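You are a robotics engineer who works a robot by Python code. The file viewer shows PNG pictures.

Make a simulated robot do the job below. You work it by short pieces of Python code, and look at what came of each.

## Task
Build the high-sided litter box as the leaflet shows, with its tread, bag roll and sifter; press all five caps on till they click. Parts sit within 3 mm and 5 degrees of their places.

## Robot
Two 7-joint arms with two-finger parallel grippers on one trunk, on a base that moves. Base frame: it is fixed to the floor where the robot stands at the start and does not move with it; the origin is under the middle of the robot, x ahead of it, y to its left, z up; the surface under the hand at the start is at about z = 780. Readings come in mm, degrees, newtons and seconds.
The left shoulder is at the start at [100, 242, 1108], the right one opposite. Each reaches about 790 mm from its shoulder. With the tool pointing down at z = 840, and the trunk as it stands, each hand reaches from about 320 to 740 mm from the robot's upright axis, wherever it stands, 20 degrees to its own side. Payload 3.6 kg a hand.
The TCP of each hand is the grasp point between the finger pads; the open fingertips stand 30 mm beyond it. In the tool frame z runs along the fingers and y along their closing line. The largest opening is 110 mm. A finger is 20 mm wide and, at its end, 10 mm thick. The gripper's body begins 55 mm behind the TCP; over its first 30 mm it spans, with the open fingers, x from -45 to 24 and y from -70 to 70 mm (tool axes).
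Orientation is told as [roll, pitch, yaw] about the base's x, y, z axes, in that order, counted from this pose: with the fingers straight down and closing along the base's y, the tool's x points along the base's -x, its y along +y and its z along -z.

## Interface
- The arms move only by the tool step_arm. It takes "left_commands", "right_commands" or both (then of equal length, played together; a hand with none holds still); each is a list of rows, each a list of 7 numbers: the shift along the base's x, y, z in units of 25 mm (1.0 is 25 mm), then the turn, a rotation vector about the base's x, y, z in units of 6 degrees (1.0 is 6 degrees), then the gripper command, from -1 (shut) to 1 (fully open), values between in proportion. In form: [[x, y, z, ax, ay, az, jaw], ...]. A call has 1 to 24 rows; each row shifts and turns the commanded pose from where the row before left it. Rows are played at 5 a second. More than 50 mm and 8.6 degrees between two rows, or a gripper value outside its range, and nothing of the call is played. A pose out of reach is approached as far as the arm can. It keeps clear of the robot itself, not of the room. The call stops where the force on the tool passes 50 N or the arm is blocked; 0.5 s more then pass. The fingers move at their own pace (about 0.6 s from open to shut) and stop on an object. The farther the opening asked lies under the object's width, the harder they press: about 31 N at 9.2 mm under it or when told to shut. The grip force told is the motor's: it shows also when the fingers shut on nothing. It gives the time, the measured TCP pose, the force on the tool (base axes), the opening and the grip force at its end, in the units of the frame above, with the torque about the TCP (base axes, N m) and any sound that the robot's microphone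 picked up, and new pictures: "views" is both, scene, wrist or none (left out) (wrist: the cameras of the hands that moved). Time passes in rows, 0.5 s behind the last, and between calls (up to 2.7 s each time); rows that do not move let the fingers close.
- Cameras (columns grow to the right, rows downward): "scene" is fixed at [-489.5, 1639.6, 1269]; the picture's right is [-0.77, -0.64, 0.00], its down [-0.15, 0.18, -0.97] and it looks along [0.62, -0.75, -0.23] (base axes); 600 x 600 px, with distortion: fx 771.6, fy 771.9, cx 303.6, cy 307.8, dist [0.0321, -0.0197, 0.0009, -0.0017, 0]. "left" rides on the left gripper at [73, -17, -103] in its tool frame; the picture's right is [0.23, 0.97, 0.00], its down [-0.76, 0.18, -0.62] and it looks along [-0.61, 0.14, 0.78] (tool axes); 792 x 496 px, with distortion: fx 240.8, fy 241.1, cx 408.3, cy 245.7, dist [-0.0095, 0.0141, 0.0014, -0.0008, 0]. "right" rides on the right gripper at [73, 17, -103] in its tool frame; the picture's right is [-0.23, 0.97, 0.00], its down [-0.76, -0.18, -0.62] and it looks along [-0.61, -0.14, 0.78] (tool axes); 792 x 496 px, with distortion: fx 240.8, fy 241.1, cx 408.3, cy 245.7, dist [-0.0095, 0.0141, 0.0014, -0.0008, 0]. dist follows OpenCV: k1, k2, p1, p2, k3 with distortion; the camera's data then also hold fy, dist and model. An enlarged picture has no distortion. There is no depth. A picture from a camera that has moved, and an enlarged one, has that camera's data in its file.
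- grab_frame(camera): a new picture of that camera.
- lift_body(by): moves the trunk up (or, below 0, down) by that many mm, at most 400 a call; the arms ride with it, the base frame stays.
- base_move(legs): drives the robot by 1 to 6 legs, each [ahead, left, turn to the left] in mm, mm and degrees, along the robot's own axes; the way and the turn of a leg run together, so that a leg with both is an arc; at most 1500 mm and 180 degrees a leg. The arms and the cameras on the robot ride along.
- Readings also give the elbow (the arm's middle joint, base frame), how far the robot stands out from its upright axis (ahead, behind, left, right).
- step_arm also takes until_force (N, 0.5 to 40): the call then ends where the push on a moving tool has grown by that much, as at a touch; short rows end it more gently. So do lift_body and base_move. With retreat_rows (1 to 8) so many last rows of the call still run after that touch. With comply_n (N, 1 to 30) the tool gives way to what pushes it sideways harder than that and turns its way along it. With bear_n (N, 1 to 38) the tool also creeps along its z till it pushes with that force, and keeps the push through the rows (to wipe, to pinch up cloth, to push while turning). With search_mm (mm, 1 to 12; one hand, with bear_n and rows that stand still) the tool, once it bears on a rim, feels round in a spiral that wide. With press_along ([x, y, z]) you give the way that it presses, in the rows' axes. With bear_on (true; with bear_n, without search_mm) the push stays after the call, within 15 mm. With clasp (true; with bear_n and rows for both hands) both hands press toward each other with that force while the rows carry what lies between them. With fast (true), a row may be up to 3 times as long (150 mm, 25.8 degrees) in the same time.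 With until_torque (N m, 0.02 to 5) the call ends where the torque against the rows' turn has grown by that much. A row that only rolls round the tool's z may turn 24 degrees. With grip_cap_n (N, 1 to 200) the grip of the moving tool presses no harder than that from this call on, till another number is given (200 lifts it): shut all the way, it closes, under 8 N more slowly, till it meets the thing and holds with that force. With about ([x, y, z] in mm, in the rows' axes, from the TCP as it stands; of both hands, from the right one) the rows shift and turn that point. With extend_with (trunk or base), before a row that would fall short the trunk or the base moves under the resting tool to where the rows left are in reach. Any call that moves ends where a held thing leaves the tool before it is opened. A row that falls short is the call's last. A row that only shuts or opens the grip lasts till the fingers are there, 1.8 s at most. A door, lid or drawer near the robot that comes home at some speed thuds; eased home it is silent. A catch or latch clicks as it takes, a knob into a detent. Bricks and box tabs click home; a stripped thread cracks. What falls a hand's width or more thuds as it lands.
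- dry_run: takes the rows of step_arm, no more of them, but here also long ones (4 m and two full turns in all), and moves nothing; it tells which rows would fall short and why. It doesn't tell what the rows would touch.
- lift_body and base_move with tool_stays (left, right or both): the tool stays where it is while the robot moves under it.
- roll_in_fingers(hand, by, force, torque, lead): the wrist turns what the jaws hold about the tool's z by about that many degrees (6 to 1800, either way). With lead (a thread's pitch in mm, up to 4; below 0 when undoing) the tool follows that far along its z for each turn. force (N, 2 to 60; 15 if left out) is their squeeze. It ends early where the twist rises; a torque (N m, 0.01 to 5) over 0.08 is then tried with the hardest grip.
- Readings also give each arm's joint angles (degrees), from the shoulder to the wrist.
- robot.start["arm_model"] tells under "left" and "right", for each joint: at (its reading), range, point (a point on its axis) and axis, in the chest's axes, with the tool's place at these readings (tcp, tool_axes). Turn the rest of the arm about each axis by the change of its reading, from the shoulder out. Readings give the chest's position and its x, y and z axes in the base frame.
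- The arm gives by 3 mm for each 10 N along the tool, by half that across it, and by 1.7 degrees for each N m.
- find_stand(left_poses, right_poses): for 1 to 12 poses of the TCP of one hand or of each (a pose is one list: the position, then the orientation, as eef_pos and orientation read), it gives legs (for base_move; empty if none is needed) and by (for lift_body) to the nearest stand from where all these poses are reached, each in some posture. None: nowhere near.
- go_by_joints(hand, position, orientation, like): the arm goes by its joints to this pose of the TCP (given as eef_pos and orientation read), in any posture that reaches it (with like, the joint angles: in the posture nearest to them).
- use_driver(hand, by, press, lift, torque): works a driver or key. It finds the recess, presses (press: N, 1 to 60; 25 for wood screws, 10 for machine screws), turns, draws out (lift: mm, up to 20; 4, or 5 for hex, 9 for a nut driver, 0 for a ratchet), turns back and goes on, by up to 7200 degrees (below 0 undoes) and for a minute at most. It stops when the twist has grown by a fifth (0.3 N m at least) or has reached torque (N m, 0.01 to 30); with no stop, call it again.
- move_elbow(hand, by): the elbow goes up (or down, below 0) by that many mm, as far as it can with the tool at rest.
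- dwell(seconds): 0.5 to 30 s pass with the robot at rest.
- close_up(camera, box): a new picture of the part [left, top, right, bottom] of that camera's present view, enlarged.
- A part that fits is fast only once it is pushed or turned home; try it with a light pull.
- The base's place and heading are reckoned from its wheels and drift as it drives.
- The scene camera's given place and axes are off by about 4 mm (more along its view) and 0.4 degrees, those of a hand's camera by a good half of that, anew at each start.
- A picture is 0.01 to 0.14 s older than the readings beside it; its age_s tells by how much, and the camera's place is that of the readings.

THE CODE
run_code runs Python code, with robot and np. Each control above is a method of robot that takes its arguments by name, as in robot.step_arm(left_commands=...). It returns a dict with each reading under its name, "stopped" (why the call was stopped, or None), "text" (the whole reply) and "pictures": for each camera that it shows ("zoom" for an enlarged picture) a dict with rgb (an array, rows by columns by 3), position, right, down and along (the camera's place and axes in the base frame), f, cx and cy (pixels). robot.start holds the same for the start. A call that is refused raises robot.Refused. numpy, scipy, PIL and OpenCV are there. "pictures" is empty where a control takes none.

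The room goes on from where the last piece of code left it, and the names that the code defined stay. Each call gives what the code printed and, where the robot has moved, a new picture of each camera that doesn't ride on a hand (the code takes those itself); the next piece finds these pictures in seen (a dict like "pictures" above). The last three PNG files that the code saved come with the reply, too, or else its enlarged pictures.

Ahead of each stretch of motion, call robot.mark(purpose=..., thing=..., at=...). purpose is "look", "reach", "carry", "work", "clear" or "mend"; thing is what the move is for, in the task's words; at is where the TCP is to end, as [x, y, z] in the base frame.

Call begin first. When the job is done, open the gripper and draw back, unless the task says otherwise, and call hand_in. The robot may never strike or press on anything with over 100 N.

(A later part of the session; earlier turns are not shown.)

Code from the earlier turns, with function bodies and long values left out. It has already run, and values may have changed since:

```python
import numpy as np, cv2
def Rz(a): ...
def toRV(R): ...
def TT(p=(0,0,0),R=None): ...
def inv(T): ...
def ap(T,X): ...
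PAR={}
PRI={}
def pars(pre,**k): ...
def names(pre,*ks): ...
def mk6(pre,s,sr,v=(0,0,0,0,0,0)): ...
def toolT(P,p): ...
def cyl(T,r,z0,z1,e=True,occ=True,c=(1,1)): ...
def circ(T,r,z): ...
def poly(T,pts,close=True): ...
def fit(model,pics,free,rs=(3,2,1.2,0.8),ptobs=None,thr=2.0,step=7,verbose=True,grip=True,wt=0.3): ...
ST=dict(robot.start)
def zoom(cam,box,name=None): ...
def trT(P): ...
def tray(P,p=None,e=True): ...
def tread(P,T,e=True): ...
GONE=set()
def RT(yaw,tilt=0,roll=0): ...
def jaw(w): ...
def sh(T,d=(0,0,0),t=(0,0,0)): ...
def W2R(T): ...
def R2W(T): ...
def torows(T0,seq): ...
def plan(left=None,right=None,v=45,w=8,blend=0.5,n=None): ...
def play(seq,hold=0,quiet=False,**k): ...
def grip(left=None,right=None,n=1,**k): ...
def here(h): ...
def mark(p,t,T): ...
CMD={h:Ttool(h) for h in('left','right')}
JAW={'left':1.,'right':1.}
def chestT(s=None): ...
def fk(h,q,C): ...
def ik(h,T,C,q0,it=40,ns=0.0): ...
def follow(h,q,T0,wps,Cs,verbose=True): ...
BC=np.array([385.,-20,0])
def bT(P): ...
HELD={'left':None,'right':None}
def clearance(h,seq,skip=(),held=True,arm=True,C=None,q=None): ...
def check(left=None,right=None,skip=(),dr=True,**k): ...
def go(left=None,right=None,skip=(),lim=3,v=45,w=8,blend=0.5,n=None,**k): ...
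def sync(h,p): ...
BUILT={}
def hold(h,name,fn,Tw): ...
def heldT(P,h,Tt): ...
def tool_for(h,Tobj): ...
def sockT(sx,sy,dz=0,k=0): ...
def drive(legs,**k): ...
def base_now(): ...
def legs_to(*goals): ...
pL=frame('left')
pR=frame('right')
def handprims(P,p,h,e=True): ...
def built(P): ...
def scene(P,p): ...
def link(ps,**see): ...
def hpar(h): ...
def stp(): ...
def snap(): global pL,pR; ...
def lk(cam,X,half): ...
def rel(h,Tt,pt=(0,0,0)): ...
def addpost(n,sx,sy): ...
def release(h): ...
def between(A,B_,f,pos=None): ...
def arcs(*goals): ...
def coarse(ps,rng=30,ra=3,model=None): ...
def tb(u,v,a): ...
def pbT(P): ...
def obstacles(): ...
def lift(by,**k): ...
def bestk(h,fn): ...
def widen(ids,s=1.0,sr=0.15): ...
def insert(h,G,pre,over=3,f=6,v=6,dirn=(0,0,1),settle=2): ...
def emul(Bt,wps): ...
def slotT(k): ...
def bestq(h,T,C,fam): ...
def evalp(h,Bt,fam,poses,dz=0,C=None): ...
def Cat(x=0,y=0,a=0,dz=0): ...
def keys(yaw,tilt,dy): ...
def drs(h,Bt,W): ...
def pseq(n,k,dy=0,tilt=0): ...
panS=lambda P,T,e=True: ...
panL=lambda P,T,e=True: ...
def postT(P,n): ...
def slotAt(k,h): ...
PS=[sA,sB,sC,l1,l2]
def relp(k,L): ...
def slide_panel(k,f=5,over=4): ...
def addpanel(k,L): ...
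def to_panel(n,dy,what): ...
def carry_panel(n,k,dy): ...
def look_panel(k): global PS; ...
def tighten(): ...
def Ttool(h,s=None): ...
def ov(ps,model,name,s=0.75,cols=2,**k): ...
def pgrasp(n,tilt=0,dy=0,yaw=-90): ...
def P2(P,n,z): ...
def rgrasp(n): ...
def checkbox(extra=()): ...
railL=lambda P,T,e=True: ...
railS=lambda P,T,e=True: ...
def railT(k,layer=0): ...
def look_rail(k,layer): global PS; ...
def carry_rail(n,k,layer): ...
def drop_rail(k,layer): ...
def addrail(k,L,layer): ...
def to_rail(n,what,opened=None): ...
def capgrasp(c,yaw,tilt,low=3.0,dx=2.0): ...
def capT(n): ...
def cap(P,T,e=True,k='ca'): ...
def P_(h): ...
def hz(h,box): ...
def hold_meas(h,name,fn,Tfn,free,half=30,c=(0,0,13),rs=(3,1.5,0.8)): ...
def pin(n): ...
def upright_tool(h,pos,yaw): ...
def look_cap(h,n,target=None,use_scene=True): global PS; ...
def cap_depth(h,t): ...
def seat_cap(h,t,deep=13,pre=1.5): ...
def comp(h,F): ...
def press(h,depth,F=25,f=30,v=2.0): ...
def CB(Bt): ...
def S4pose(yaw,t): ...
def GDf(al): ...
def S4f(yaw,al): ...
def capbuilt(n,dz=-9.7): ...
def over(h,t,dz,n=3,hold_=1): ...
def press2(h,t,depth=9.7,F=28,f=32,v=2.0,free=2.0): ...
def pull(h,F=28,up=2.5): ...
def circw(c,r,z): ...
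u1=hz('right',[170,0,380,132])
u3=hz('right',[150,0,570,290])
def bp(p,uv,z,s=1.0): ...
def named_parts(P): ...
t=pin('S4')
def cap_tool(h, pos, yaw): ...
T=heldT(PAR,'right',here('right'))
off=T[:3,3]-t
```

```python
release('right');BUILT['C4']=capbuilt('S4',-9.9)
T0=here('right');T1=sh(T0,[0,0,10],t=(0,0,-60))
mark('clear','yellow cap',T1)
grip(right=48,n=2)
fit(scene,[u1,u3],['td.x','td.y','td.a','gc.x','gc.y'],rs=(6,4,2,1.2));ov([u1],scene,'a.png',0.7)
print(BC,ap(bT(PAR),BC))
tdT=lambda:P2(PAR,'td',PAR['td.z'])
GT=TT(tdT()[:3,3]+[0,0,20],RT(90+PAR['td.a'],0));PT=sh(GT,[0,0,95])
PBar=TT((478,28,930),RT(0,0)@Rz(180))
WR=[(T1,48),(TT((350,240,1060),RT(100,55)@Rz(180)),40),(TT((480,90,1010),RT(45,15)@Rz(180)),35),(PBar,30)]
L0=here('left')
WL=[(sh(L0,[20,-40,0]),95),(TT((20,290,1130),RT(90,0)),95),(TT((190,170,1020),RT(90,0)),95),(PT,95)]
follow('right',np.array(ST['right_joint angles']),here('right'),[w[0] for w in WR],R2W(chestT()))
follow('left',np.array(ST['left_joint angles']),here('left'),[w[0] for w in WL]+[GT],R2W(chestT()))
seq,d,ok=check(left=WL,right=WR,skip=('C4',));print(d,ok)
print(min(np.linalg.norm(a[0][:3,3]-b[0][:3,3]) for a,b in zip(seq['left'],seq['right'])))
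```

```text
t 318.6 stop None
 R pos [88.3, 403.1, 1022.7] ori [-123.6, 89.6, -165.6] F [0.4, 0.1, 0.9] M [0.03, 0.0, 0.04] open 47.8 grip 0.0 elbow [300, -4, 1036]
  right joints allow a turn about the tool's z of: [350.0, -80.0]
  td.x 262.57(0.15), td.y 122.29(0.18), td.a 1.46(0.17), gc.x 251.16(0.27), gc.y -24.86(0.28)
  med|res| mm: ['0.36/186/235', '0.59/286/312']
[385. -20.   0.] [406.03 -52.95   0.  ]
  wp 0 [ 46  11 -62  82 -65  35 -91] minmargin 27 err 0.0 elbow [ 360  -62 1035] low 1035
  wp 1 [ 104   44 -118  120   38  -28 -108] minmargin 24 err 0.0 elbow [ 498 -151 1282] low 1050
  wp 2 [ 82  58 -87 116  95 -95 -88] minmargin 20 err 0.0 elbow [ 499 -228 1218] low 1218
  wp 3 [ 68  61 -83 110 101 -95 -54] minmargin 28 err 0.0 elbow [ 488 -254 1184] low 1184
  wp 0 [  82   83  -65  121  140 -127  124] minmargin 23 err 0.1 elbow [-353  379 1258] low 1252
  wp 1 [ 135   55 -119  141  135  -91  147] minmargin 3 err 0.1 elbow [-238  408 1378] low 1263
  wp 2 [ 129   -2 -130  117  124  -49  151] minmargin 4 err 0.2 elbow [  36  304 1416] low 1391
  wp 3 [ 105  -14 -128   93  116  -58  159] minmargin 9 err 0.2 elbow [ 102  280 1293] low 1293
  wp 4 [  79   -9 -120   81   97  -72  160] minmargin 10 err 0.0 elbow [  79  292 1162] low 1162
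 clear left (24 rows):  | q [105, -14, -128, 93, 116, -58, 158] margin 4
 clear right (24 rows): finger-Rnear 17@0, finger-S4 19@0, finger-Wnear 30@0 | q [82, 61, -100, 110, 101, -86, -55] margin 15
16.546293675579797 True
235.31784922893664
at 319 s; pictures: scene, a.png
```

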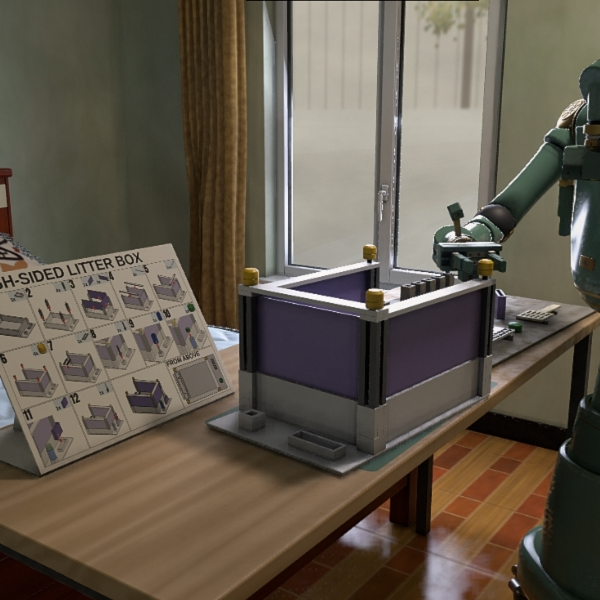

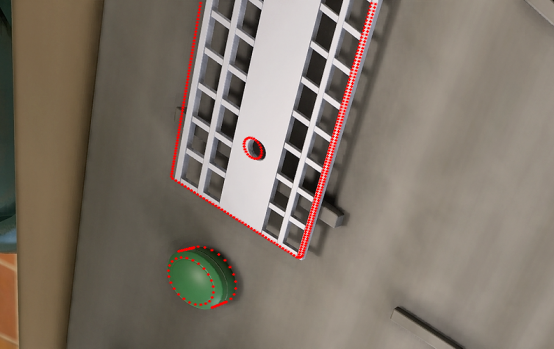

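```python
WR=[(T1,48),(TT((420,270,1070),RT(112,58)@Rz(180)),40),(TT((540,110,1020),RT(55,15)@Rz(180)),35),(PBar,30)]
WL=[(TT((60,450,1125),RT(88,0)),95),(TT((200,290,1090),RT(90,0)),95),(TT((250,170,990),RT(90,0)),95),(PT,95)]
follow('right',np.array(ST['right_joint angles']),here('right'),[w[0] for w in WR],R2W(chestT()))
follow('left',np.array(ST['left_joint angles']),here('left'),[w[0] for w in WL]+[GT],R2W(chestT()))
sR=plan(None,WR)['right'];sL=plan(WL,None)['left'];print(len(sR),len(sL))
dl=max(0,len(sR)+1-len(sL));sL=[(CMD['left'].copy(),JAW['left'])]*dl+sL;sR=sR+[sR[-1]]*(len(sL)-len(sR))
seq={'left':sL,'right':sR}
clearance('left',sL);clearance('right',sR,('C4',))
print([int(np.linalg.norm(a[0][:3,3]-b[0][:3,3])) for a,b in zip(sL,sR)])
ii=np.unique(np.round(np.linspace(0,len(sL)-1,min(len(sL),24))).astype(int))
print(robot.dry_run(**{h+'_commands':torows(CMD[h],[seq[h][i] for i in ii]) for h in seq})['text'])
```

```text
wp 0 [ 46  11 -62  82 -65  35 -91] minmargin 27 err 0.0 elbow [ 360  -62 1035] low 1035
  wp 1 [ 79  46 -83  97 -89  36 -36] minmargin 39 err 0.0 elbow [ 495 -167 1195] low 1047
  wp 2 [  96   56 -102  102 -125   80   19] minmargin 37 err 0.0 elbow [ 503 -215 1258] low 1205
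  wp 3 [  85   61 -104  110 -127   84   76] minmargin 34 err 0.0 elbow [ 498 -242 1222] low 1222
  wp 0 [ 111   58 -100  108  135 -111  126] minmargin 25 err 0.1 elbow [-229  430 1306] low 1250
  wp 1 [ 119   23 -114  107  132  -84  143] minmargin 29 err 0.0 elbow [ -54  397 1368] low 1312
  wp 2 [ 116   -5 -126  101  124  -60  150] minmargin 18 err 0.1 elbow [  66  312 1352] low 1352
  wp 3 [ 105  -14 -128   93  116  -58  159] minmargin 9 err 0.2 elbow [ 102  280 1293] low 1293
  wp 4 [  79   -9 -120   81   97  -72  160] minmargin 10 err 0.0 elbow [  79  292 1162] low 1162
25 16
 clear left (26 rows): finger-C4 57@15 | q [105, -14, -128, 93, 116, -58, 158] margin 9
 clear right (26 rows): finger-Rnear 17@0, finger-S4 19@0, finger-Wnear 30@0 | q [85, 61, -104, 110, -127, 84, 76] margin 27
[290, 326, 365, 406, 447, 489, 531, 567, 591, 611, 608, 587, 567, 548, 528, 508, 484, 447, 408, 374, 342, 311, 281, 257, 241, 235]
every row is in reach
at 319 s; pictures: scene
```

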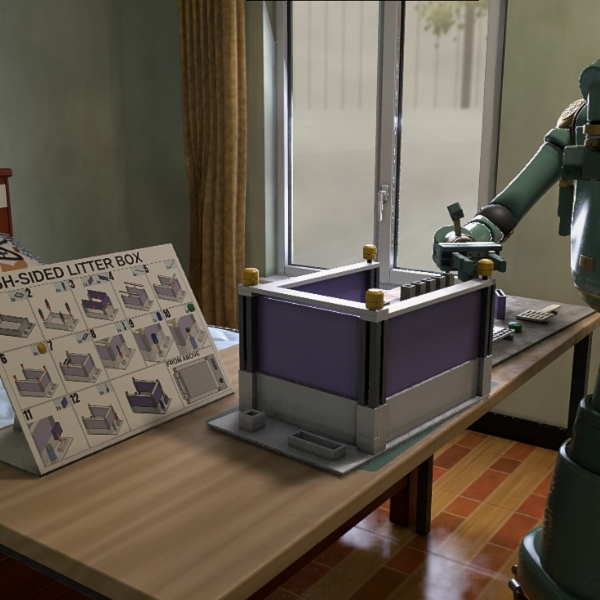

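```python
play({h:seq[h][:3] for h in seq},hold=0) if False else None
mark('reach','tread',GT)
r=play(seq)
```

```text
t 325.9 stop None
 L pos [231.2, 129.6, 919.3] ori [0.2, 0.0, 94.5] F [0.1, 0.1, 0.3] M [0.0, -0.03, -0.04] open 95.0 grip 0.0 elbow [16, 315, 1155]
 R pos [454.0, 52.6, 930.9] ori [-0.3, 0.4, -176.6] F [0.4, -0.5, 0.2] M [0.02, -0.01, 0.03] open 30.2 grip 0.2 elbow [493, -222, 1223]
  left joints allow a turn about the tool's z of: [350.0, 0.0] | right joints allow a turn about the tool's z of: [100.0, -260.0]
at 326 s; pictures: scene
```

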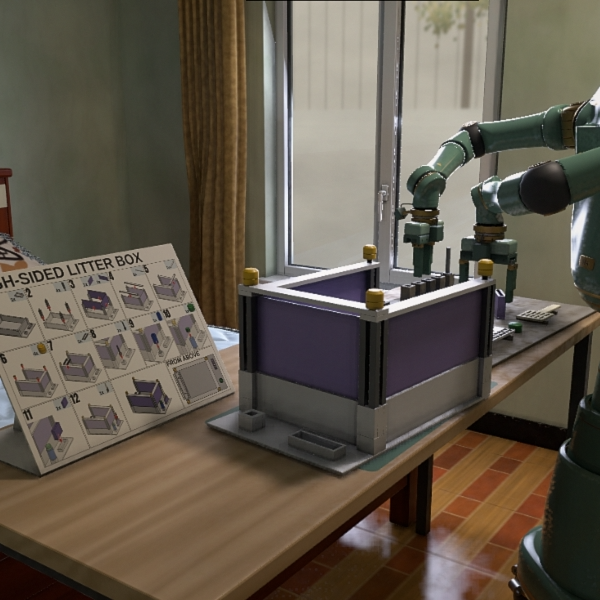

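```python
snap();tL=pL;tR=pR
z1=hz('left',[150,0,690,338]);z2=hz('right',[100,0,700,375]);z3=lk('right',tdT()[:3,3],110)
ov([z1,z2],scene,'a.png',0.75);ov([pL,z3],None,'b.png',0.75)
```

```text
at 326 s; pictures: a.png, b.png
```

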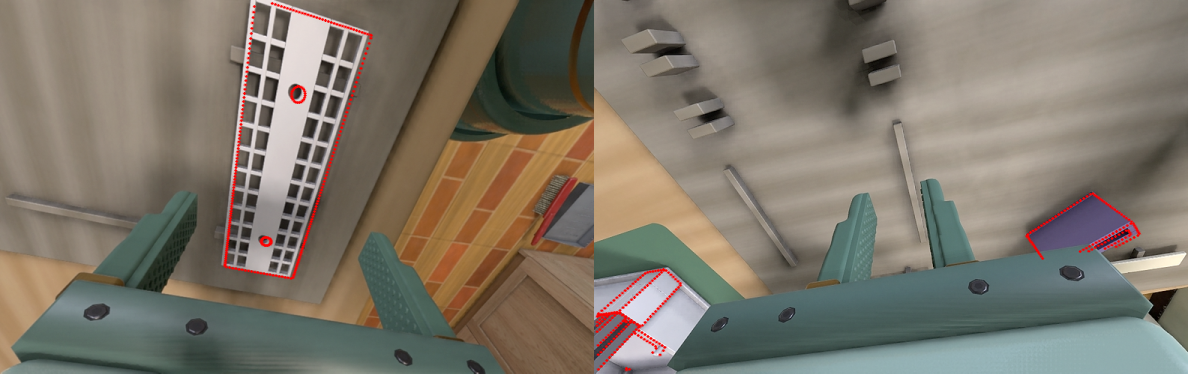

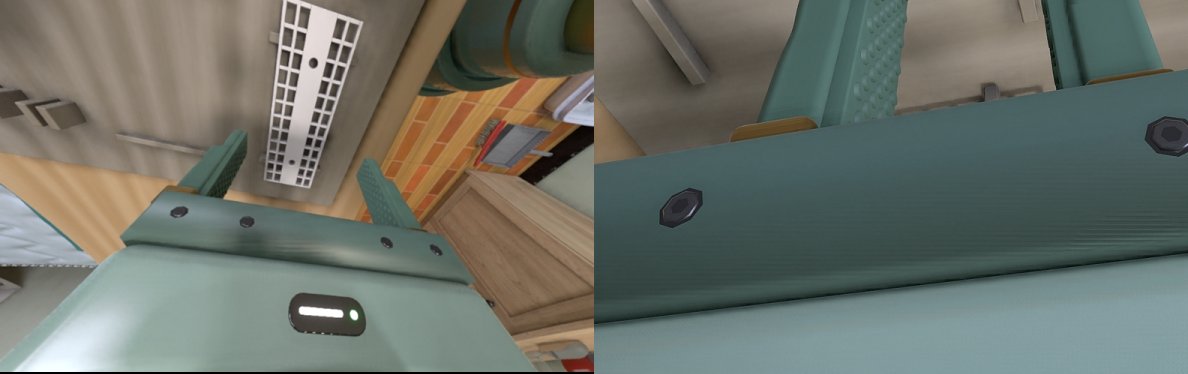

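```python
za=hz('left',[330,0,560,144]);zb_=hz('left',[310,110,540,254])
for k,s_ in dict(x=5,y=5,a=2,l=4,w=3,z=2,hs=2,hr=1.5,t=1).items(): PRI['td.'+k]=(PAR['td.'+k],s_)
tm=lambda P,p: tread(P,P2(P,'td',P['td.z']))
fit(tm,[za,zb_],['td.x','td.y','td.a','td.l','td.w'],rs=(4,3,2))
fit(tm,[za,zb_],['td.x','td.y','td.a','td.l','td.w','td.hs','td.hr'],rs=(1.5,1,0.7),step=5)
ov([za,zb_],tm,'a.png',0.75)
```

```text
td.x 263.99(0.05), td.y 121.19(0.10), td.a 1.16(0.05), td.l 198.10(0.21), td.w 68.52(0.10)
  med|res| mm: ['0.03/160/160', '0.04/207/207']
  td.x 263.98(0.05), td.y 121.19(0.09), td.a 1.15(0.05), td.l 198.10(0.18), td.w 68.51(0.09), td.hs 119.45(0.56), td.hr 3.63(0.23)
  med|res| mm: ['0.03/200/213', '0.03/275/282']
at 326 s; pictures: a.png
```

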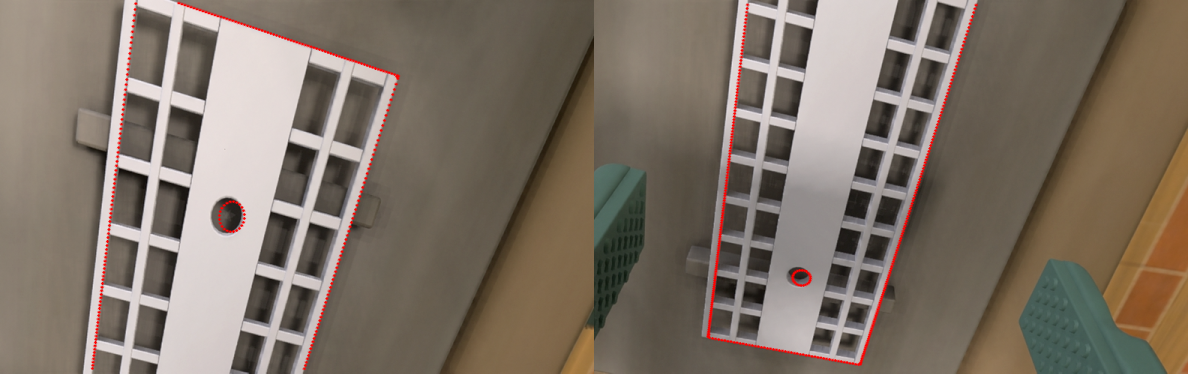

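```python
PAR['td.w']=71.6;PAR['td.x']+=1.5;PAR['td.hr']=4.7;PRI['td.hr']=(4.7,1)
fit(tm,[za,zb_],['td.x','td.y','td.a','td.l','td.w','td.hs','td.hr'],rs=(1.0,0.7,0.6),step=5)
ov([za,zb_],tm,'a.png',0.75)
```

```text
td.x 265.41(0.04), td.y 121.22(0.08), td.a 1.15(0.04), td.l 198.10(0.18), td.w 71.36(0.09), td.hs 119.06(0.37), td.hr 4.48(0.13)
  med|res| mm: ['0.02/214/214', '0.03/282/282']
at 326 s; pictures: a.png
```

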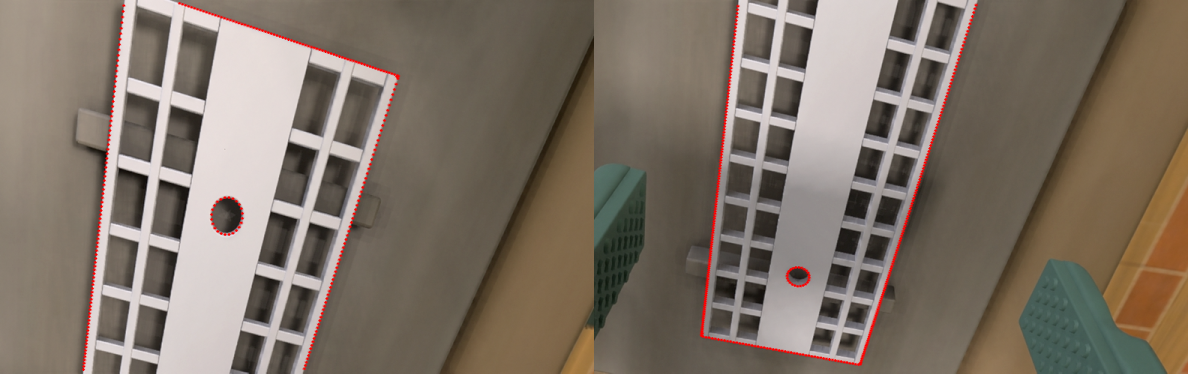

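```python
sync('left',tL)
GT=TT(tdT()[:3,3]+[0,0,18],RT(90+PAR['td.a'],0))
mark('reach','tread',GT)
r=go(left=[(sh(GT,[0,0,35]),92),(GT,92)],skip=('td',),lim=2,v=25)
```

```text
clear left (6 rows): finger-board 8@5, finger-table 15@5 | q [79, -10, -121, 80, 98, -71, 159] margin 6
t 327.5 stop None
 L pos [239.2, 134.1, 826.9] ori [-0.1, 0.1, 94.5] F [-0.6, 0.2, 0.1] M [-0.05, -0.01, -0.02] open 92.0 grip 0.0 elbow [3, 288, 1096]
  left joints allow a turn about the tool's z of: [330.0, -10.0]
at 328 s; pictures: scene
```

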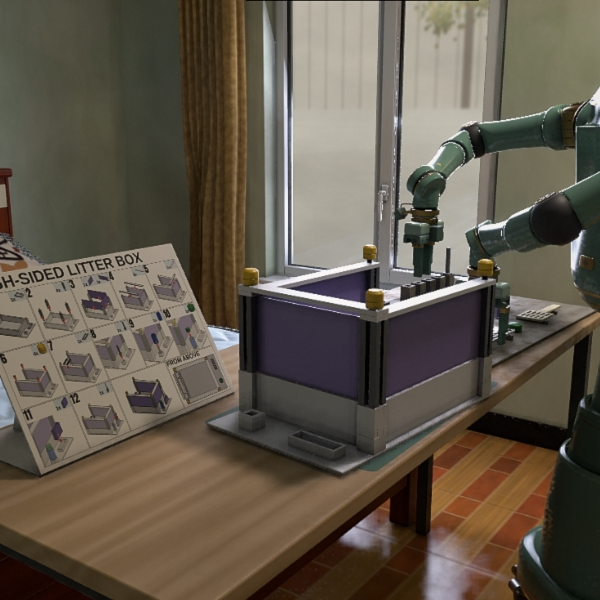

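```python
snap();za2=hz('left',[220,0,620,250]);widen([pL['pid']])
fit(tm,[za2],names(pL['pid']),rs=(1.4,1,0.7),step=5);sync('left',pL)
fit(tm,[za,zb_,za2],names(pL['pid'])+['td.x','td.y','td.z','td.a','td.l','td.w','td.hs','td.hr'],rs=(0.8,0.6),step=5);sync('left',pL)
GT=TT(tdT()[:3,3]+[0,0,18],RT(90+PAR['td.a'],0))
ov([za2,pR],scene,'a.png',0.75);print(ap(inv(GT),here('left')[:3,3]),toRV(inv(GT)[:3,:3]@here('left')[:3,:3]))
```

```text
k159.x 0.84(0.39), k159.y 0.79(0.11), k159.z -0.35(0.25), k159.rx -0.01(0.15), k159.ry 0.03(0.14), k159.rz -0.00(0.09)
  med|res| mm: ['0.02/178/184']
  k159.x 0.79(0.42), k159.y 0.77(0.13), k159.z -0.15(0.59), k159.rx -0.01(0.15), k159.ry 0.03(0.14), k159.rz -0.00(0.09), td.x 265.38(0.09), td.y 121.41(0.47), td.z 805.80(1.33), td.a 1.15(0.04), td.l 198.58(1.23), td.w 71.53(0.46), td.hs 119.19(0.79), td.hr 4.53(0.12)
  med|res| mm: ['0.02/214/214', '0.02/282/282', '0.02/179/185']
[-2.69 -1.66 -3.49] [ 0.17  0.19 -0.16]
at 328 s; pictures: a.png
```

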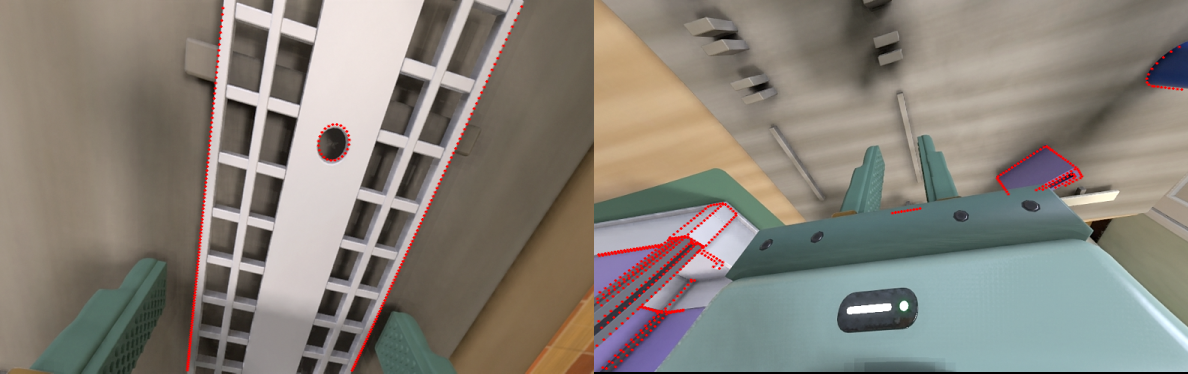

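```python
r=play({'left':[(W2R(GT),jaw(88))]*2+[(W2R(GT),jaw(80))]+[(W2R(GT),-1.)]*3});JAW['left']=-1.
snap();za3=hz('left',[200,0,640,275]);zh=lk('left',ap(tdT(),(0,-60,0)),20);widen([pL['pid']])
cm=CMD['left'].copy()
fit(tm,[za3,zh],names(pL['pid']),rs=(2,1.4,1,0.7),step=5)
Tt=toolT(PAR,pL);X=inv(Tt)@tdT();print(X,Tt[:3,3]-here('left')[:3,3])
HELD['left']=('td',tread,X);GONE.add('td');mk6('hleft',0.7,0.7)
ov([za3,zh],scene,'a.png',0.75)
```

```text
t 329.3 stop None
 L pos [237.1, 131.3, 823.1] ori [0.1, -0.2, 94.3] F [-0.1, 1.0, 1.6] M [-0.03, -0.05, -0.03] open 70.8 grip 30.7 elbow [10, 289, 1099]
  left joints allow a turn about the tool's z of: [330.0, -10.0]
  k161.x 2.09(0.13), k161.y 1.23(0.11), k161.z -1.05(0.24), k161.rx -0.03(0.15), k161.ry 0.05(0.13), k161.rz -0.07(0.08)
  med|res| mm: ['0.05/171/172', '0.05/47/47']
[[ 0.   -1.   -0.   -1.31]
 [-1.   -0.    0.   -0.17]
 [-0.    0.   -1.   17.96]
 [ 0.    0.    0.    1.  ]] [-0.1  -1.39 -0.05]
at 329 s; pictures: scene, a.png
```

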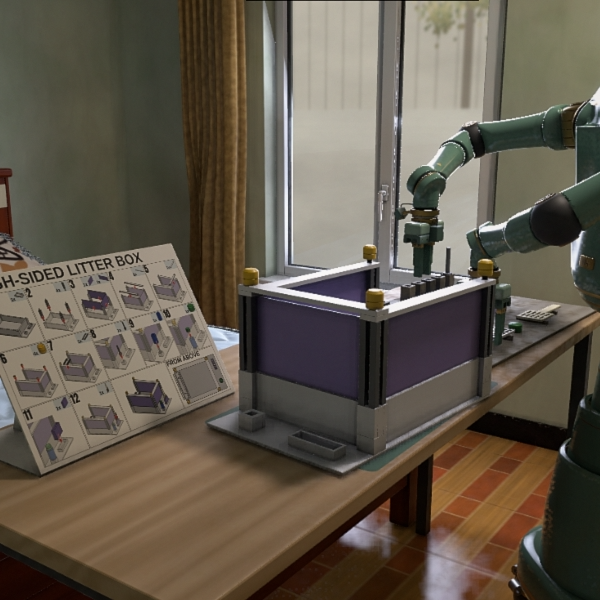

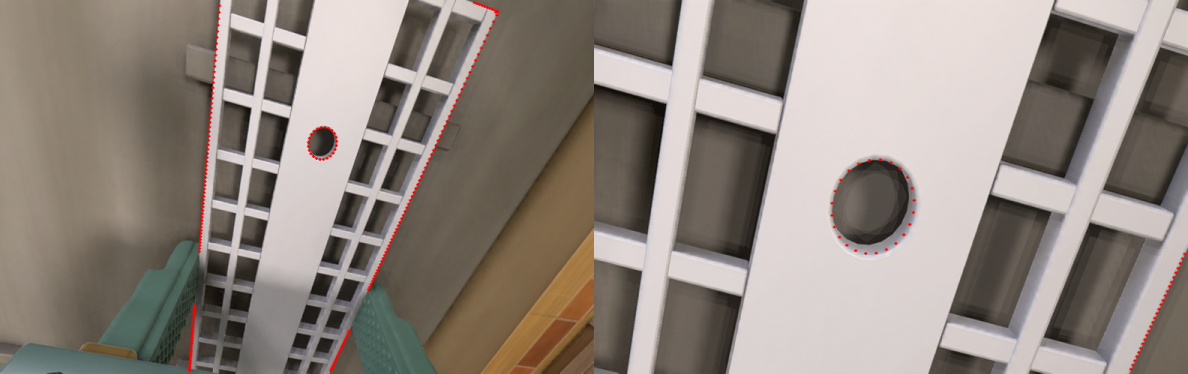

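```python
def tdGoal(P): return trT(P)@TT((0,-P['tr.A']/2,P['tr.H']+P['td.t']),Rz(-90))
Gd=tool_for('left',tdGoal(PAR));print(Gd)
T0=here('left')
W=[sh(T0,[0,0,40]),between(T0,Gd,0.45,pos=(255,190,900)),between(T0,Gd,0.97,pos=(244,280,915)),sh(Gd,[0,-55,28])]
follow('left',np.array(ST['left_joint angles']),here('left'),W+[Gd],R2W(chestT()))
mark('carry','tread',Gd)
r=go(left=W)
```

```text
[[ -1.     0.02   0.   240.82]
 [  0.02   1.     0.   412.95]
 [ -0.     0.    -1.   882.75]
 [  0.     0.     0.     1.  ]]
  wp 0 [  40   -5  -68   86   78 -130  162] minmargin 9 err 0.0 elbow [  -2  225 1012] low 1012
  wp 1 [  65    8  -86   92   95 -110  120] minmargin 16 err 0.1 elbow [   5  335 1103] low 999
  wp 2 [  71   18  -87   90   99 -104   59] minmargin 32 err 0.0 elbow [ -28  376 1135] low 1111
  wp 3 [  71   21  -83   81   99 -102   42] minmargin 42 err 0.0 elbow [ -46  387 1138] low 1137
  wp 4 [ 68  20 -78  67  95 -98  28] minmargin 43 err 0.0 elbow [ -43  379 1126] low 1126
 clear left (16 rows): held-S1 11@15, held-S4 13@15, finger-board 17@0, held-tray 22@15, finger-tray 22@15, held-board 23@0 | q [71, 21, -83, 81, 99, -101, 42] margin 10
t 332.9 stop None
 L pos [198.1, 367.2, 910.4] ori [-0.1, -0.4, 2.3] F [-0.2, -0.2, 0.0] M [-0.02, 0.02, -0.01] open 70.8 grip 31.0 elbow [-87, 385, 1146]
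  left joints allow a turn about the tool's z of: [210.0, -130.0]
at 333 s; pictures: scene
```

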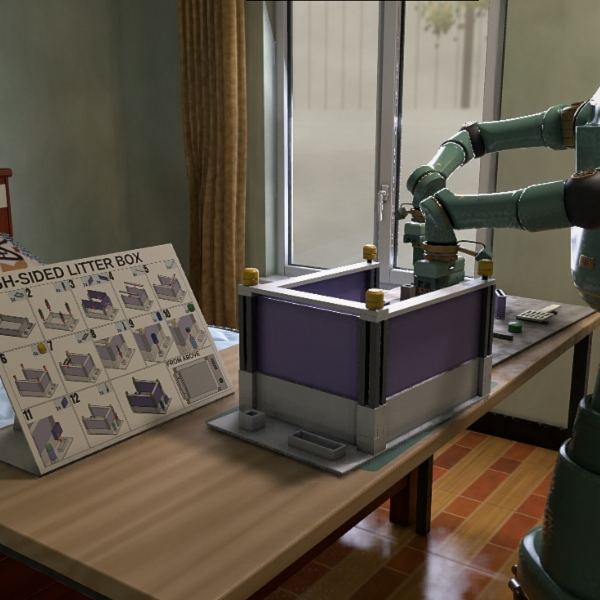

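```python
snap();pinA=ap(trT(PAR),(-PAR['tr.px'],-PAR['tr.A']/2,PAR['tr.H']+8))
z1=hz('left',[100,0,560,288]);z2=lk('left',pinA,25);z3=lk('right',pinA+[120,0,0],60)
ov([z1,z2],scene,'a.png',0.75);ov([pL,z3],scene,'b.png',0.75)
```

```text
at 333 s; pictures: a.png, b.png
```

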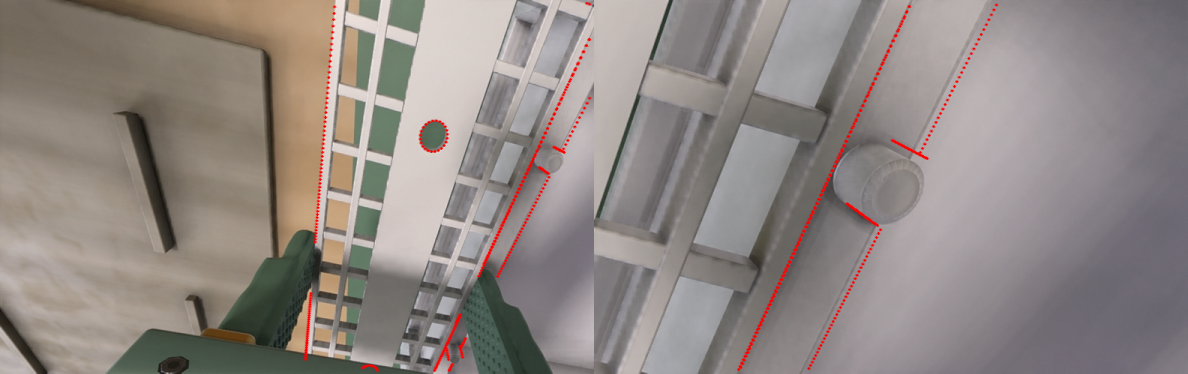

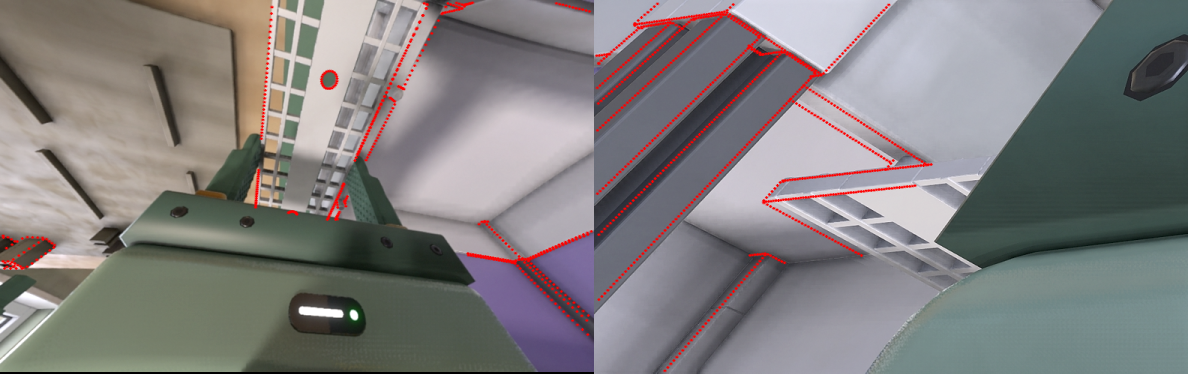

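```python
pars('tp',r=(4.3,1),h=(10,3),r2=(3.2,1),x=(0,1),y=(0,1))
_tray0=tray
def tpT(P,s): return trT(P)@TT((s*P['tr.px']+P['tp.x'],-P['tr.A']/2+P['tp.y'],P['tr.H']))
def tray(P,p=None,e=True):
    m=[x for x in _tray0(P,p,e) if not(x['k']=='cyl' and abs(x['r']-4.5)<1e-6)]
    for s in(1,-1):
        m+=[cyl(tpT(P,s),P['tp.r'],0,P['tp.h']-1,e,c=(1,1))]+([circ(tpT(P,s),P['tp.r2'],P['tp.h'])] if e else [])
    return m
pinB=ap(tpT(PAR,1),(0,0,5))
z4=lk('left',pinB,25);z5=hz('left',[440,0,792,220]);z6=hz('left',[440,200,792,420]);widen([pL['pid']])
fit(scene,[z1,z5,z6],names(pL['pid']),rs=(3,2,1.2));
PRI['tr.px']=(59.6,0.5)
fit(scene,[z1,z2,z4,z5,z6],names(pL['pid'])+hpar('left')+['tp.r','tp.h','tp.r2','tp.x','tp.y','tr.px'],rs=(1.2,0.8,0.5),step=6,thr=1.0);sync('left',pL)
ov([z2,z4,z5,z6],scene,'a.png',0.7)
```

```text
k163.x 1.19(0.14), k163.y 0.37(0.11), k163.z -0.14(0.25), k163.rx -0.03(0.05), k163.ry 0.14(0.07), k163.rz 0.37(0.03)
  med|res| mm: ['0.21/288/313', '0.16/333/340', '0.26/329/351']
  k163.x 1.04(0.20), k163.y 0.25(0.15), k163.z -0.75(0.41), k163.rx 0.07(0.06), k163.ry 0.12(0.07), k163.rz 0.34(0.04), hleft.x 0.03(0.16), hleft.y -0.00(0.26), hleft.z -0.00(0.27), hleft.rx 0.08(0.54), hleft.ry -0.23(0.22), hleft.rz -0.00(0.09), tp.r 4.04(0.06), tp.h 11.13(0.34), tp.r2 3.90(0.10), tp.x 0.06(0.30), tp.y -0.17(0.16), tr.px 60.16(0.17)
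  med|res| mm: ['0.14/310/334', '0.07/204/204', '0.10/203/232', '0.10/366/388', '0.21/352/382']
at 333 s; pictures: a.png
```

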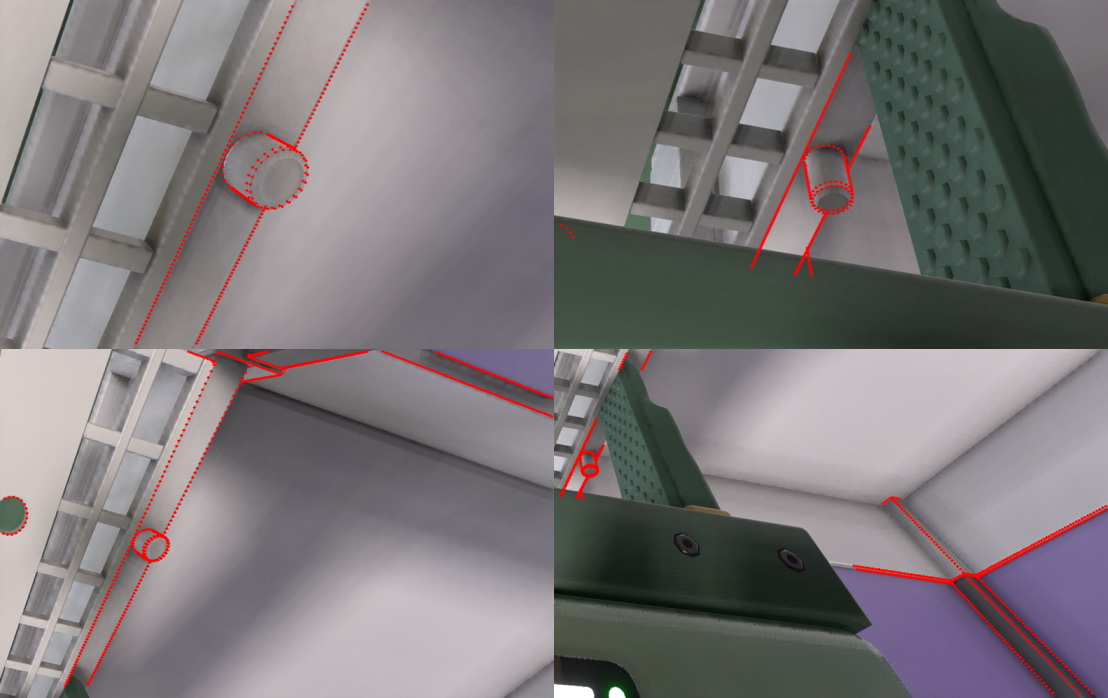

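```python
def tdGoal(P): return trT(P)@TT((P['tp.x'],-P['tr.A']/2+P['tp.y'],P['tr.H']+P['td.t']),Rz(-90))
Gd=tool_for('left',tdGoal(PAR));rel('left',tdGoal(PAR))
r=go(left=[sh(Gd,[0,-8,25]),sh(Gd,[0,0,19]),sh(Gd,[0,0,17])],v=14,lim=2)
```

```text
left point off [54.93 -1.53 28.2 ] rot [ 0.38 -0.48 -0.23]
 clear left (6 rows): body-C4 3@5, held-tray 7@5, held-S4 10@0, held-S1 11@4, body-S4 11@5, body-Rnear 12@5 | q [71, 21, -81, 69, 99, -98, 30] margin 44
t 334.6 stop None
 L pos [197.5, 423.5, 898.6] ori [0.3, -0.1, 2.4] F [-0.2, 0.4, -0.3] M [-0.03, 0.0, 0.0] open 70.8 grip 30.8 elbow [-85, 382, 1145]
  left joints allow a turn about the tool's z of: [200.0, -140.0]
at 335 s; pictures: scene
```

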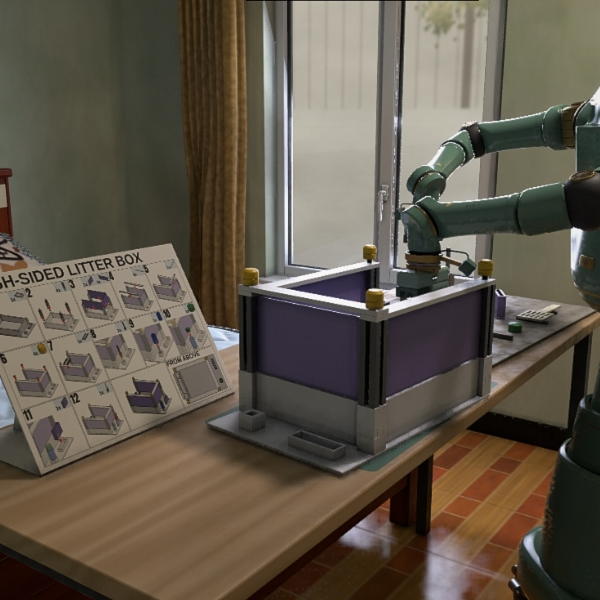

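```python
def look_td():
    global PS
    snap();widen([pL['pid']])
    z1=hz('left',[200,0,640,275]);z2=lk('left',ap(tpT(PAR,-1),(0,0,15)),20);z5=hz('left',[440,0,792,220]);z6=hz('left',[440,200,792,420]);PS=[z1,z2,z5,z6]
    fit(scene,[z1,z5,z6],names(pL['pid']),rs=(3,2,1.2),verbose=False)
    fit(scene,PS,names(pL['pid']),rs=(1,0.6),step=6,thr=1.0);sync('left',pL)
    rel('left',tdGoal(PAR));T=heldT(PAR,'left',here('left'))
    for s in(-1,1): print(' hole-pin',(ap(T,(0,s*60,-PAR['td.t']))-ap(tpT(PAR,s),(0,0,12))).round(2))
    ov(PS,scene,'a.png',0.7)
look_td()
```

```text
k165.x 0.33(0.39), k165.y -0.95(0.69), k165.z -1.02(0.60), k165.rx -0.06(0.11), k165.ry 0.02(0.10), k165.rz 0.15(0.10)
  med|res| mm: ['0.06/149/149', '0.16/24/24', '0.10/113/113', '0.22/260/287']
left point off [-0.4   0.78 16.  ] rot [ 0.    0.09 -0.19]
 hole-pin [0.95 0.59 3.99]
 hole-pin [0.62 0.2  4.  ]
at 335 s; pictures: a.png
```

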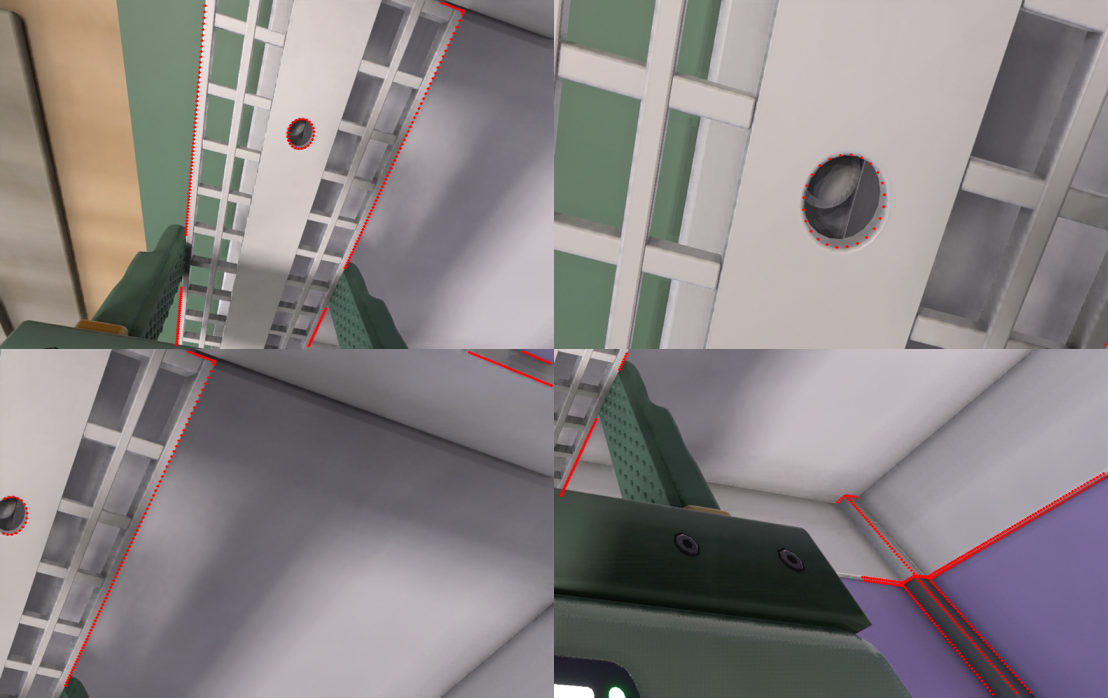

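```python
zh=zoom('left',[390,84,460,128]);
pm=lambda P,p:[circ(tpT(P,-1),3.0,12),circ(tpT(P,-1),4.0,11),poly(tpT(P,-1),[(-8,P['tr.t']/2,0),(8,P['tr.t']/2,0)],False)]
ov([zh],pm,'a.png',0.75)
Gd=tool_for('left',tdGoal(PAR))
seq,d,ok=check(left=[sh(Gd,[0,0,12]),Gd],v=4)
zs=lk('scene',pin('S4')+[30,0,0],70);ov([zs],None,'b.png',0.6)
```

```text
clear left (6 rows): held-tray -2@2, body-Rnear 1@5, body-C4 3@1, arm-C4 7@5, body-S4 7@5, held-S1 10@0 | q [69, 20, -81, 67, 96, -97, 28] margin 43
at 335 s; pictures: scene, a.png, b.png
```

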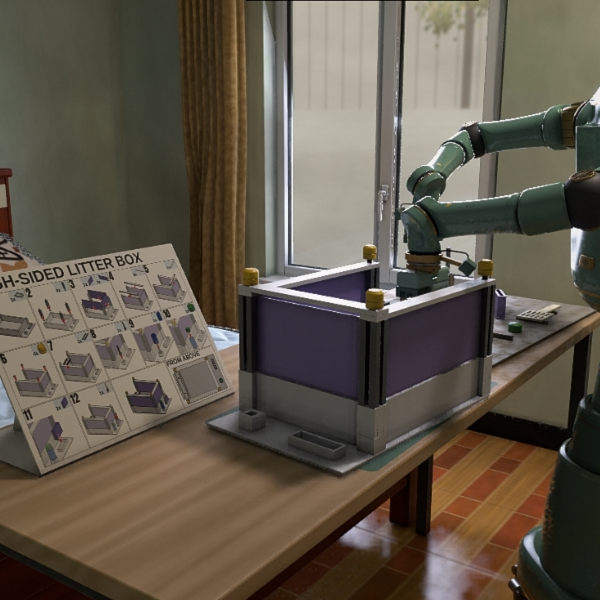

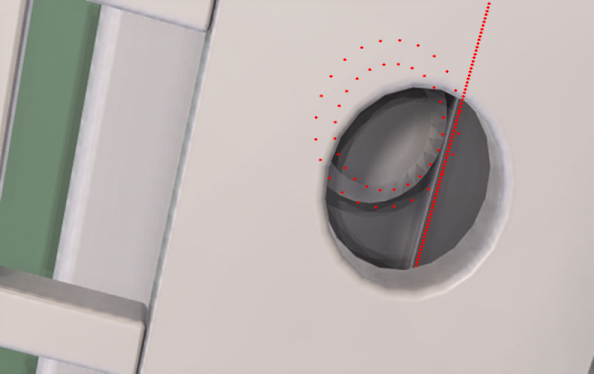

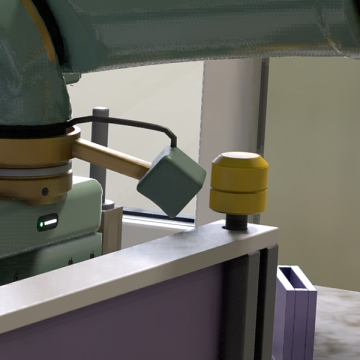

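```python
mark('carry','tread',Gd)
r=insert('left',Gd,14,over=3,f=5,v=3,settle=1)
cm=CMD['left'].copy();look_td();print(W2R(here('left'))[:3,3],cm[:3,3])
```

```text
(left off its aim by 3.2 mm 0.5 deg; aim reset)
t 336.8 stop stopped in row 8 (left hand): the force on the tool changed by as much as was asked; the commanded pose now lies on the row's line, as far along as the tool got
 L pos [197.6, 422.4, 883.7] ori [0.1, 0.1, 2.7] F [-2.3, -0.1, -1.4] M [-0.01, 0.04, -0.06] open 70.8 grip 31.0 elbow [-83, 376, 1135]
  left joints allow a turn about the tool's z of: [200.0, -140.0] | stopped in row 8 (left hand): the force on the tool changed by as much as was asked; the commanded pose now lies on the row's line, as far along as the tool got
 left to go [0.8 0.4 0. ]
  k167.x 0.69(0.11), k167.y -0.14(0.12), k167.z -0.27(0.59), k167.rx -0.05(0.10), k167.ry -0.02(0.10), k167.rz 0.32(0.03)
  med|res| mm: ['0.09/202/202', '0.12/113/113', '0.10/120/121', '0.20/236/261']
left point off [-0.32  0.08  0.32] rot [0.02 0.06 0.15]
 hole-pin [  0.25   0.17 -11.7 ]
 hole-pin [ -0.07   0.49 -11.66]
[197.44 422.7  883.06] [198.12 422.87 882.79]
at 337 s; pictures: scene, a.png
```

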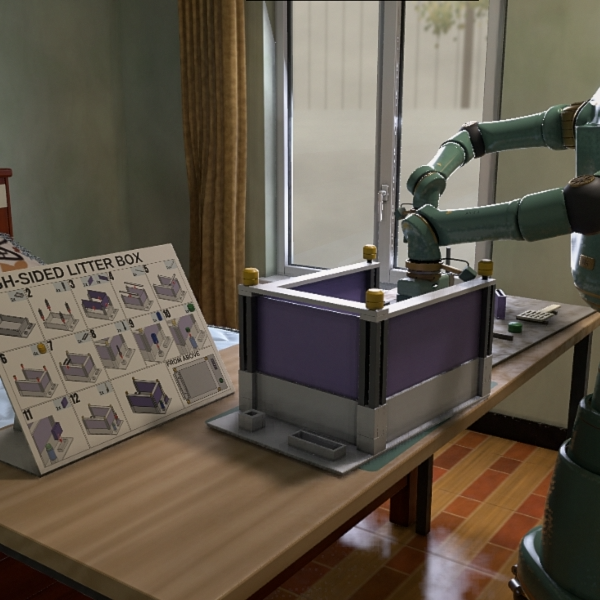

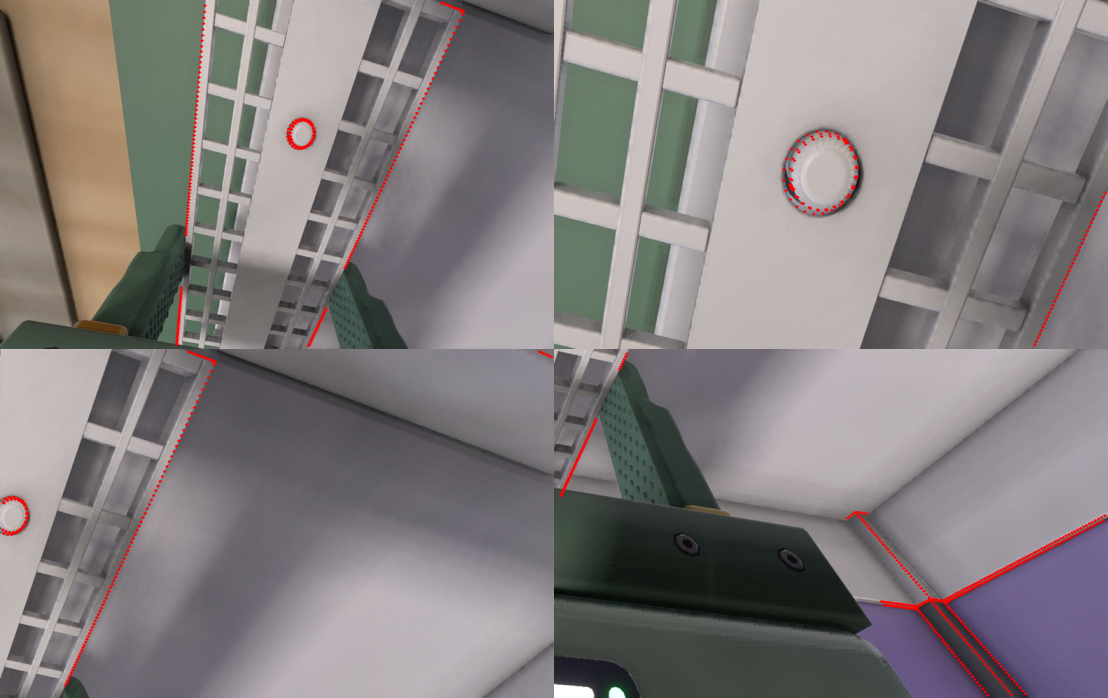

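```python
sockT=lambda P=PAR:trT(P)@TT((P['tr.sx'],P['tr.sy'],P['tr.sH']))
pockT=lambda P=PAR:trT(P)@TT((P['tr.hx'],P['tr.hy'],P['tr.zb']))
Cn=R2W(chestT());Bn=base_now()
def CB(Bt,dz=0): return TT((Bt[0],Bt[1],dz),Rz(Bt[2]))@inv(base_now())@R2W(chestT())
def virt(h,Bt,W,q0=None,w=25,skip=(),fam=None):
    C=CB(Bt);sv=(CMD[h].copy(),HELD[h]);HELD[h]=None
    if q0 is None: q0=np.array(ST[h+'_joint angles'])
    if fam: q0=bestq(h,W[0],C,fam)[1]
    if q0 is None: print('  no start');HELD[h]=sv[1];return
    q0=ik(h,W[0],C,q0,60,ns=10)[0]
    CMD[h]=W2R(W[0]);seq=[]
    for A,B_ in zip(W[:-1],W[1:]):
        n=int(max(np.linalg.norm(B_[:3,3]-A[:3,3])/40,np.linalg.norm(toRV(B_[:3,:3]@A[:3,:3].T))/8))+1
        seq+=[(W2R(between(A,B_,k/n)),jaw(w)) for k in range(1,n+1)]
    try: clearance(h,seq,skip,C=C,q=q0);q=follow(h,q0,W[0],W[1:],C,verbose=False);F,_,Pp=fk(h,q,C);print('      elbow',Pp[3].round(),'wrist',Pp[5].round(),'err %.1f'%np.linalg.norm(F[:3,3]-W[-1][:3,3]))
    finally: CMD[h],HELD[h]=sv
sk=sockT()[:3,3];print(sk,pockT()[:3,3])
def gp(c,yaw,tilt,dz,zt=15): return sh(TT(np.array(c)+[0,0,dz],RT(yaw,tilt)),t=(0,0,-zt))
for Bt in[(-215,900,10),(-215,950,20),(-215,900,30),(-200,980,10)]:
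    for yaw,tilt in[(-60,45),(-88,30)]:
        G=gp(sk,yaw,tilt,55);print(Bt,yaw,tilt)
        virt('right',Bt,[sh(G,[-100,80,220]),sh(G,[0,10,90]),G],fam='B',w=13)
```

```text
[321.02 795.51 809.64] [184.62 796.51 785.9 ]
(-215, 900, 10) -60 45
 clear right (8 rows): body-Rend 24@6, finger-tray 25@7, finger-Wend 28@7, body-Wend 31@7, finger-S2 36@7, finger-Rend 44@3 | q [88, 6, -132, 74, -145, 103, -61] margin 15
      elbow [ 181.  716. 1203.] wrist [ 249.  921. 1010.] err 0.0
(-215, 900, 10) -88 30
 clear right (8 rows): finger-tray 30@7, finger-S2 32@7, finger-Wend 35@7, body-Rend 37@6, body-S2 38@7, body-Rfar 41@6 | q [85, 11, -120, 63, -130, 102, -56] margin 27
      elbow [ 181.  692. 1193.] wrist [ 317.  898. 1042.] err 0.0
(-215, 950, 20) -60 45
 clear right (8 rows): body-Rend 24@6, finger-tray 25@7, finger-Wend 28@7, body-Wend 31@7, finger-S2 36@7, finger-Rend 44@3 | q [91, 27, -135, 93, -150, 103, -51] margin 12
      elbow [ 224.  725. 1221.] wrist [ 249.  921. 1010.] err 0.0
(-215, 950, 20) -88 30
 clear right (8 rows): finger-tray 30@7, finger-S2 32@7, finger-Wend 35@7, body-Rend 37@6, body-S2 38@7, body-Rfar 41@6 | q [88, 35, -121, 84, -134, 100, -47] margin 26
      elbow [ 218.  684. 1210.] wrist [ 317.  898. 1042.] err 0.0
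(-215, 900, 30) -60 45
 clear right (8 rows): body-Rend 24@6, finger-tray 25@7, finger-Wend 28@7, body-Wend 31@7, finger-S2 36@7, finger-Rend 44@3 | q [91, 33, -135, 97, -149, 107, -47] margin 12
      elbow [ 259.  722. 1220.] wrist [ 249.  921. 1010.] err 0.0
(-215, 900, 30) -88 30
 clear right (8 rows): finger-tray 30@7, finger-S2 32@7, finger-Wend 35@7, body-Rend 37@6, body-S2 38@7, body-Rfar 41@6 | q [87, 43, -120, 90, -134, 102, -40] margin 26
      elbow [ 254.  671. 1211.] wrist [ 317.  898. 1042.] err 0.0
(-200, 980, 10) -60 45
 clear right (8 rows): body-Rend 24@6, finger-tray 25@7, finger-Wend 28@7, body-Wend 31@7, finger-S2 36@7, finger-Rend 44@3 | q [91, 18, -135, 89, -150, 100, -55] margin 12
      elbow [ 201.  728. 1220.] wrist [ 249.  921. 1010.] err 0.0
(-200, 980, 10) -88 30
 clear right (8 rows): finger-tray 30@7, finger-S2 32@7, finger-Wend 35@7, body-Rend 37@6, body-S2 38@7, body-Rfar 41@6 | q [88, 25, -121, 79, -134, 99, -52] margin 26
      elbow [ 194.  694. 1207.] wrist [ 317.  898. 1042.] err 0.0
at 337 s; pictures: none, as the robot has not moved
```

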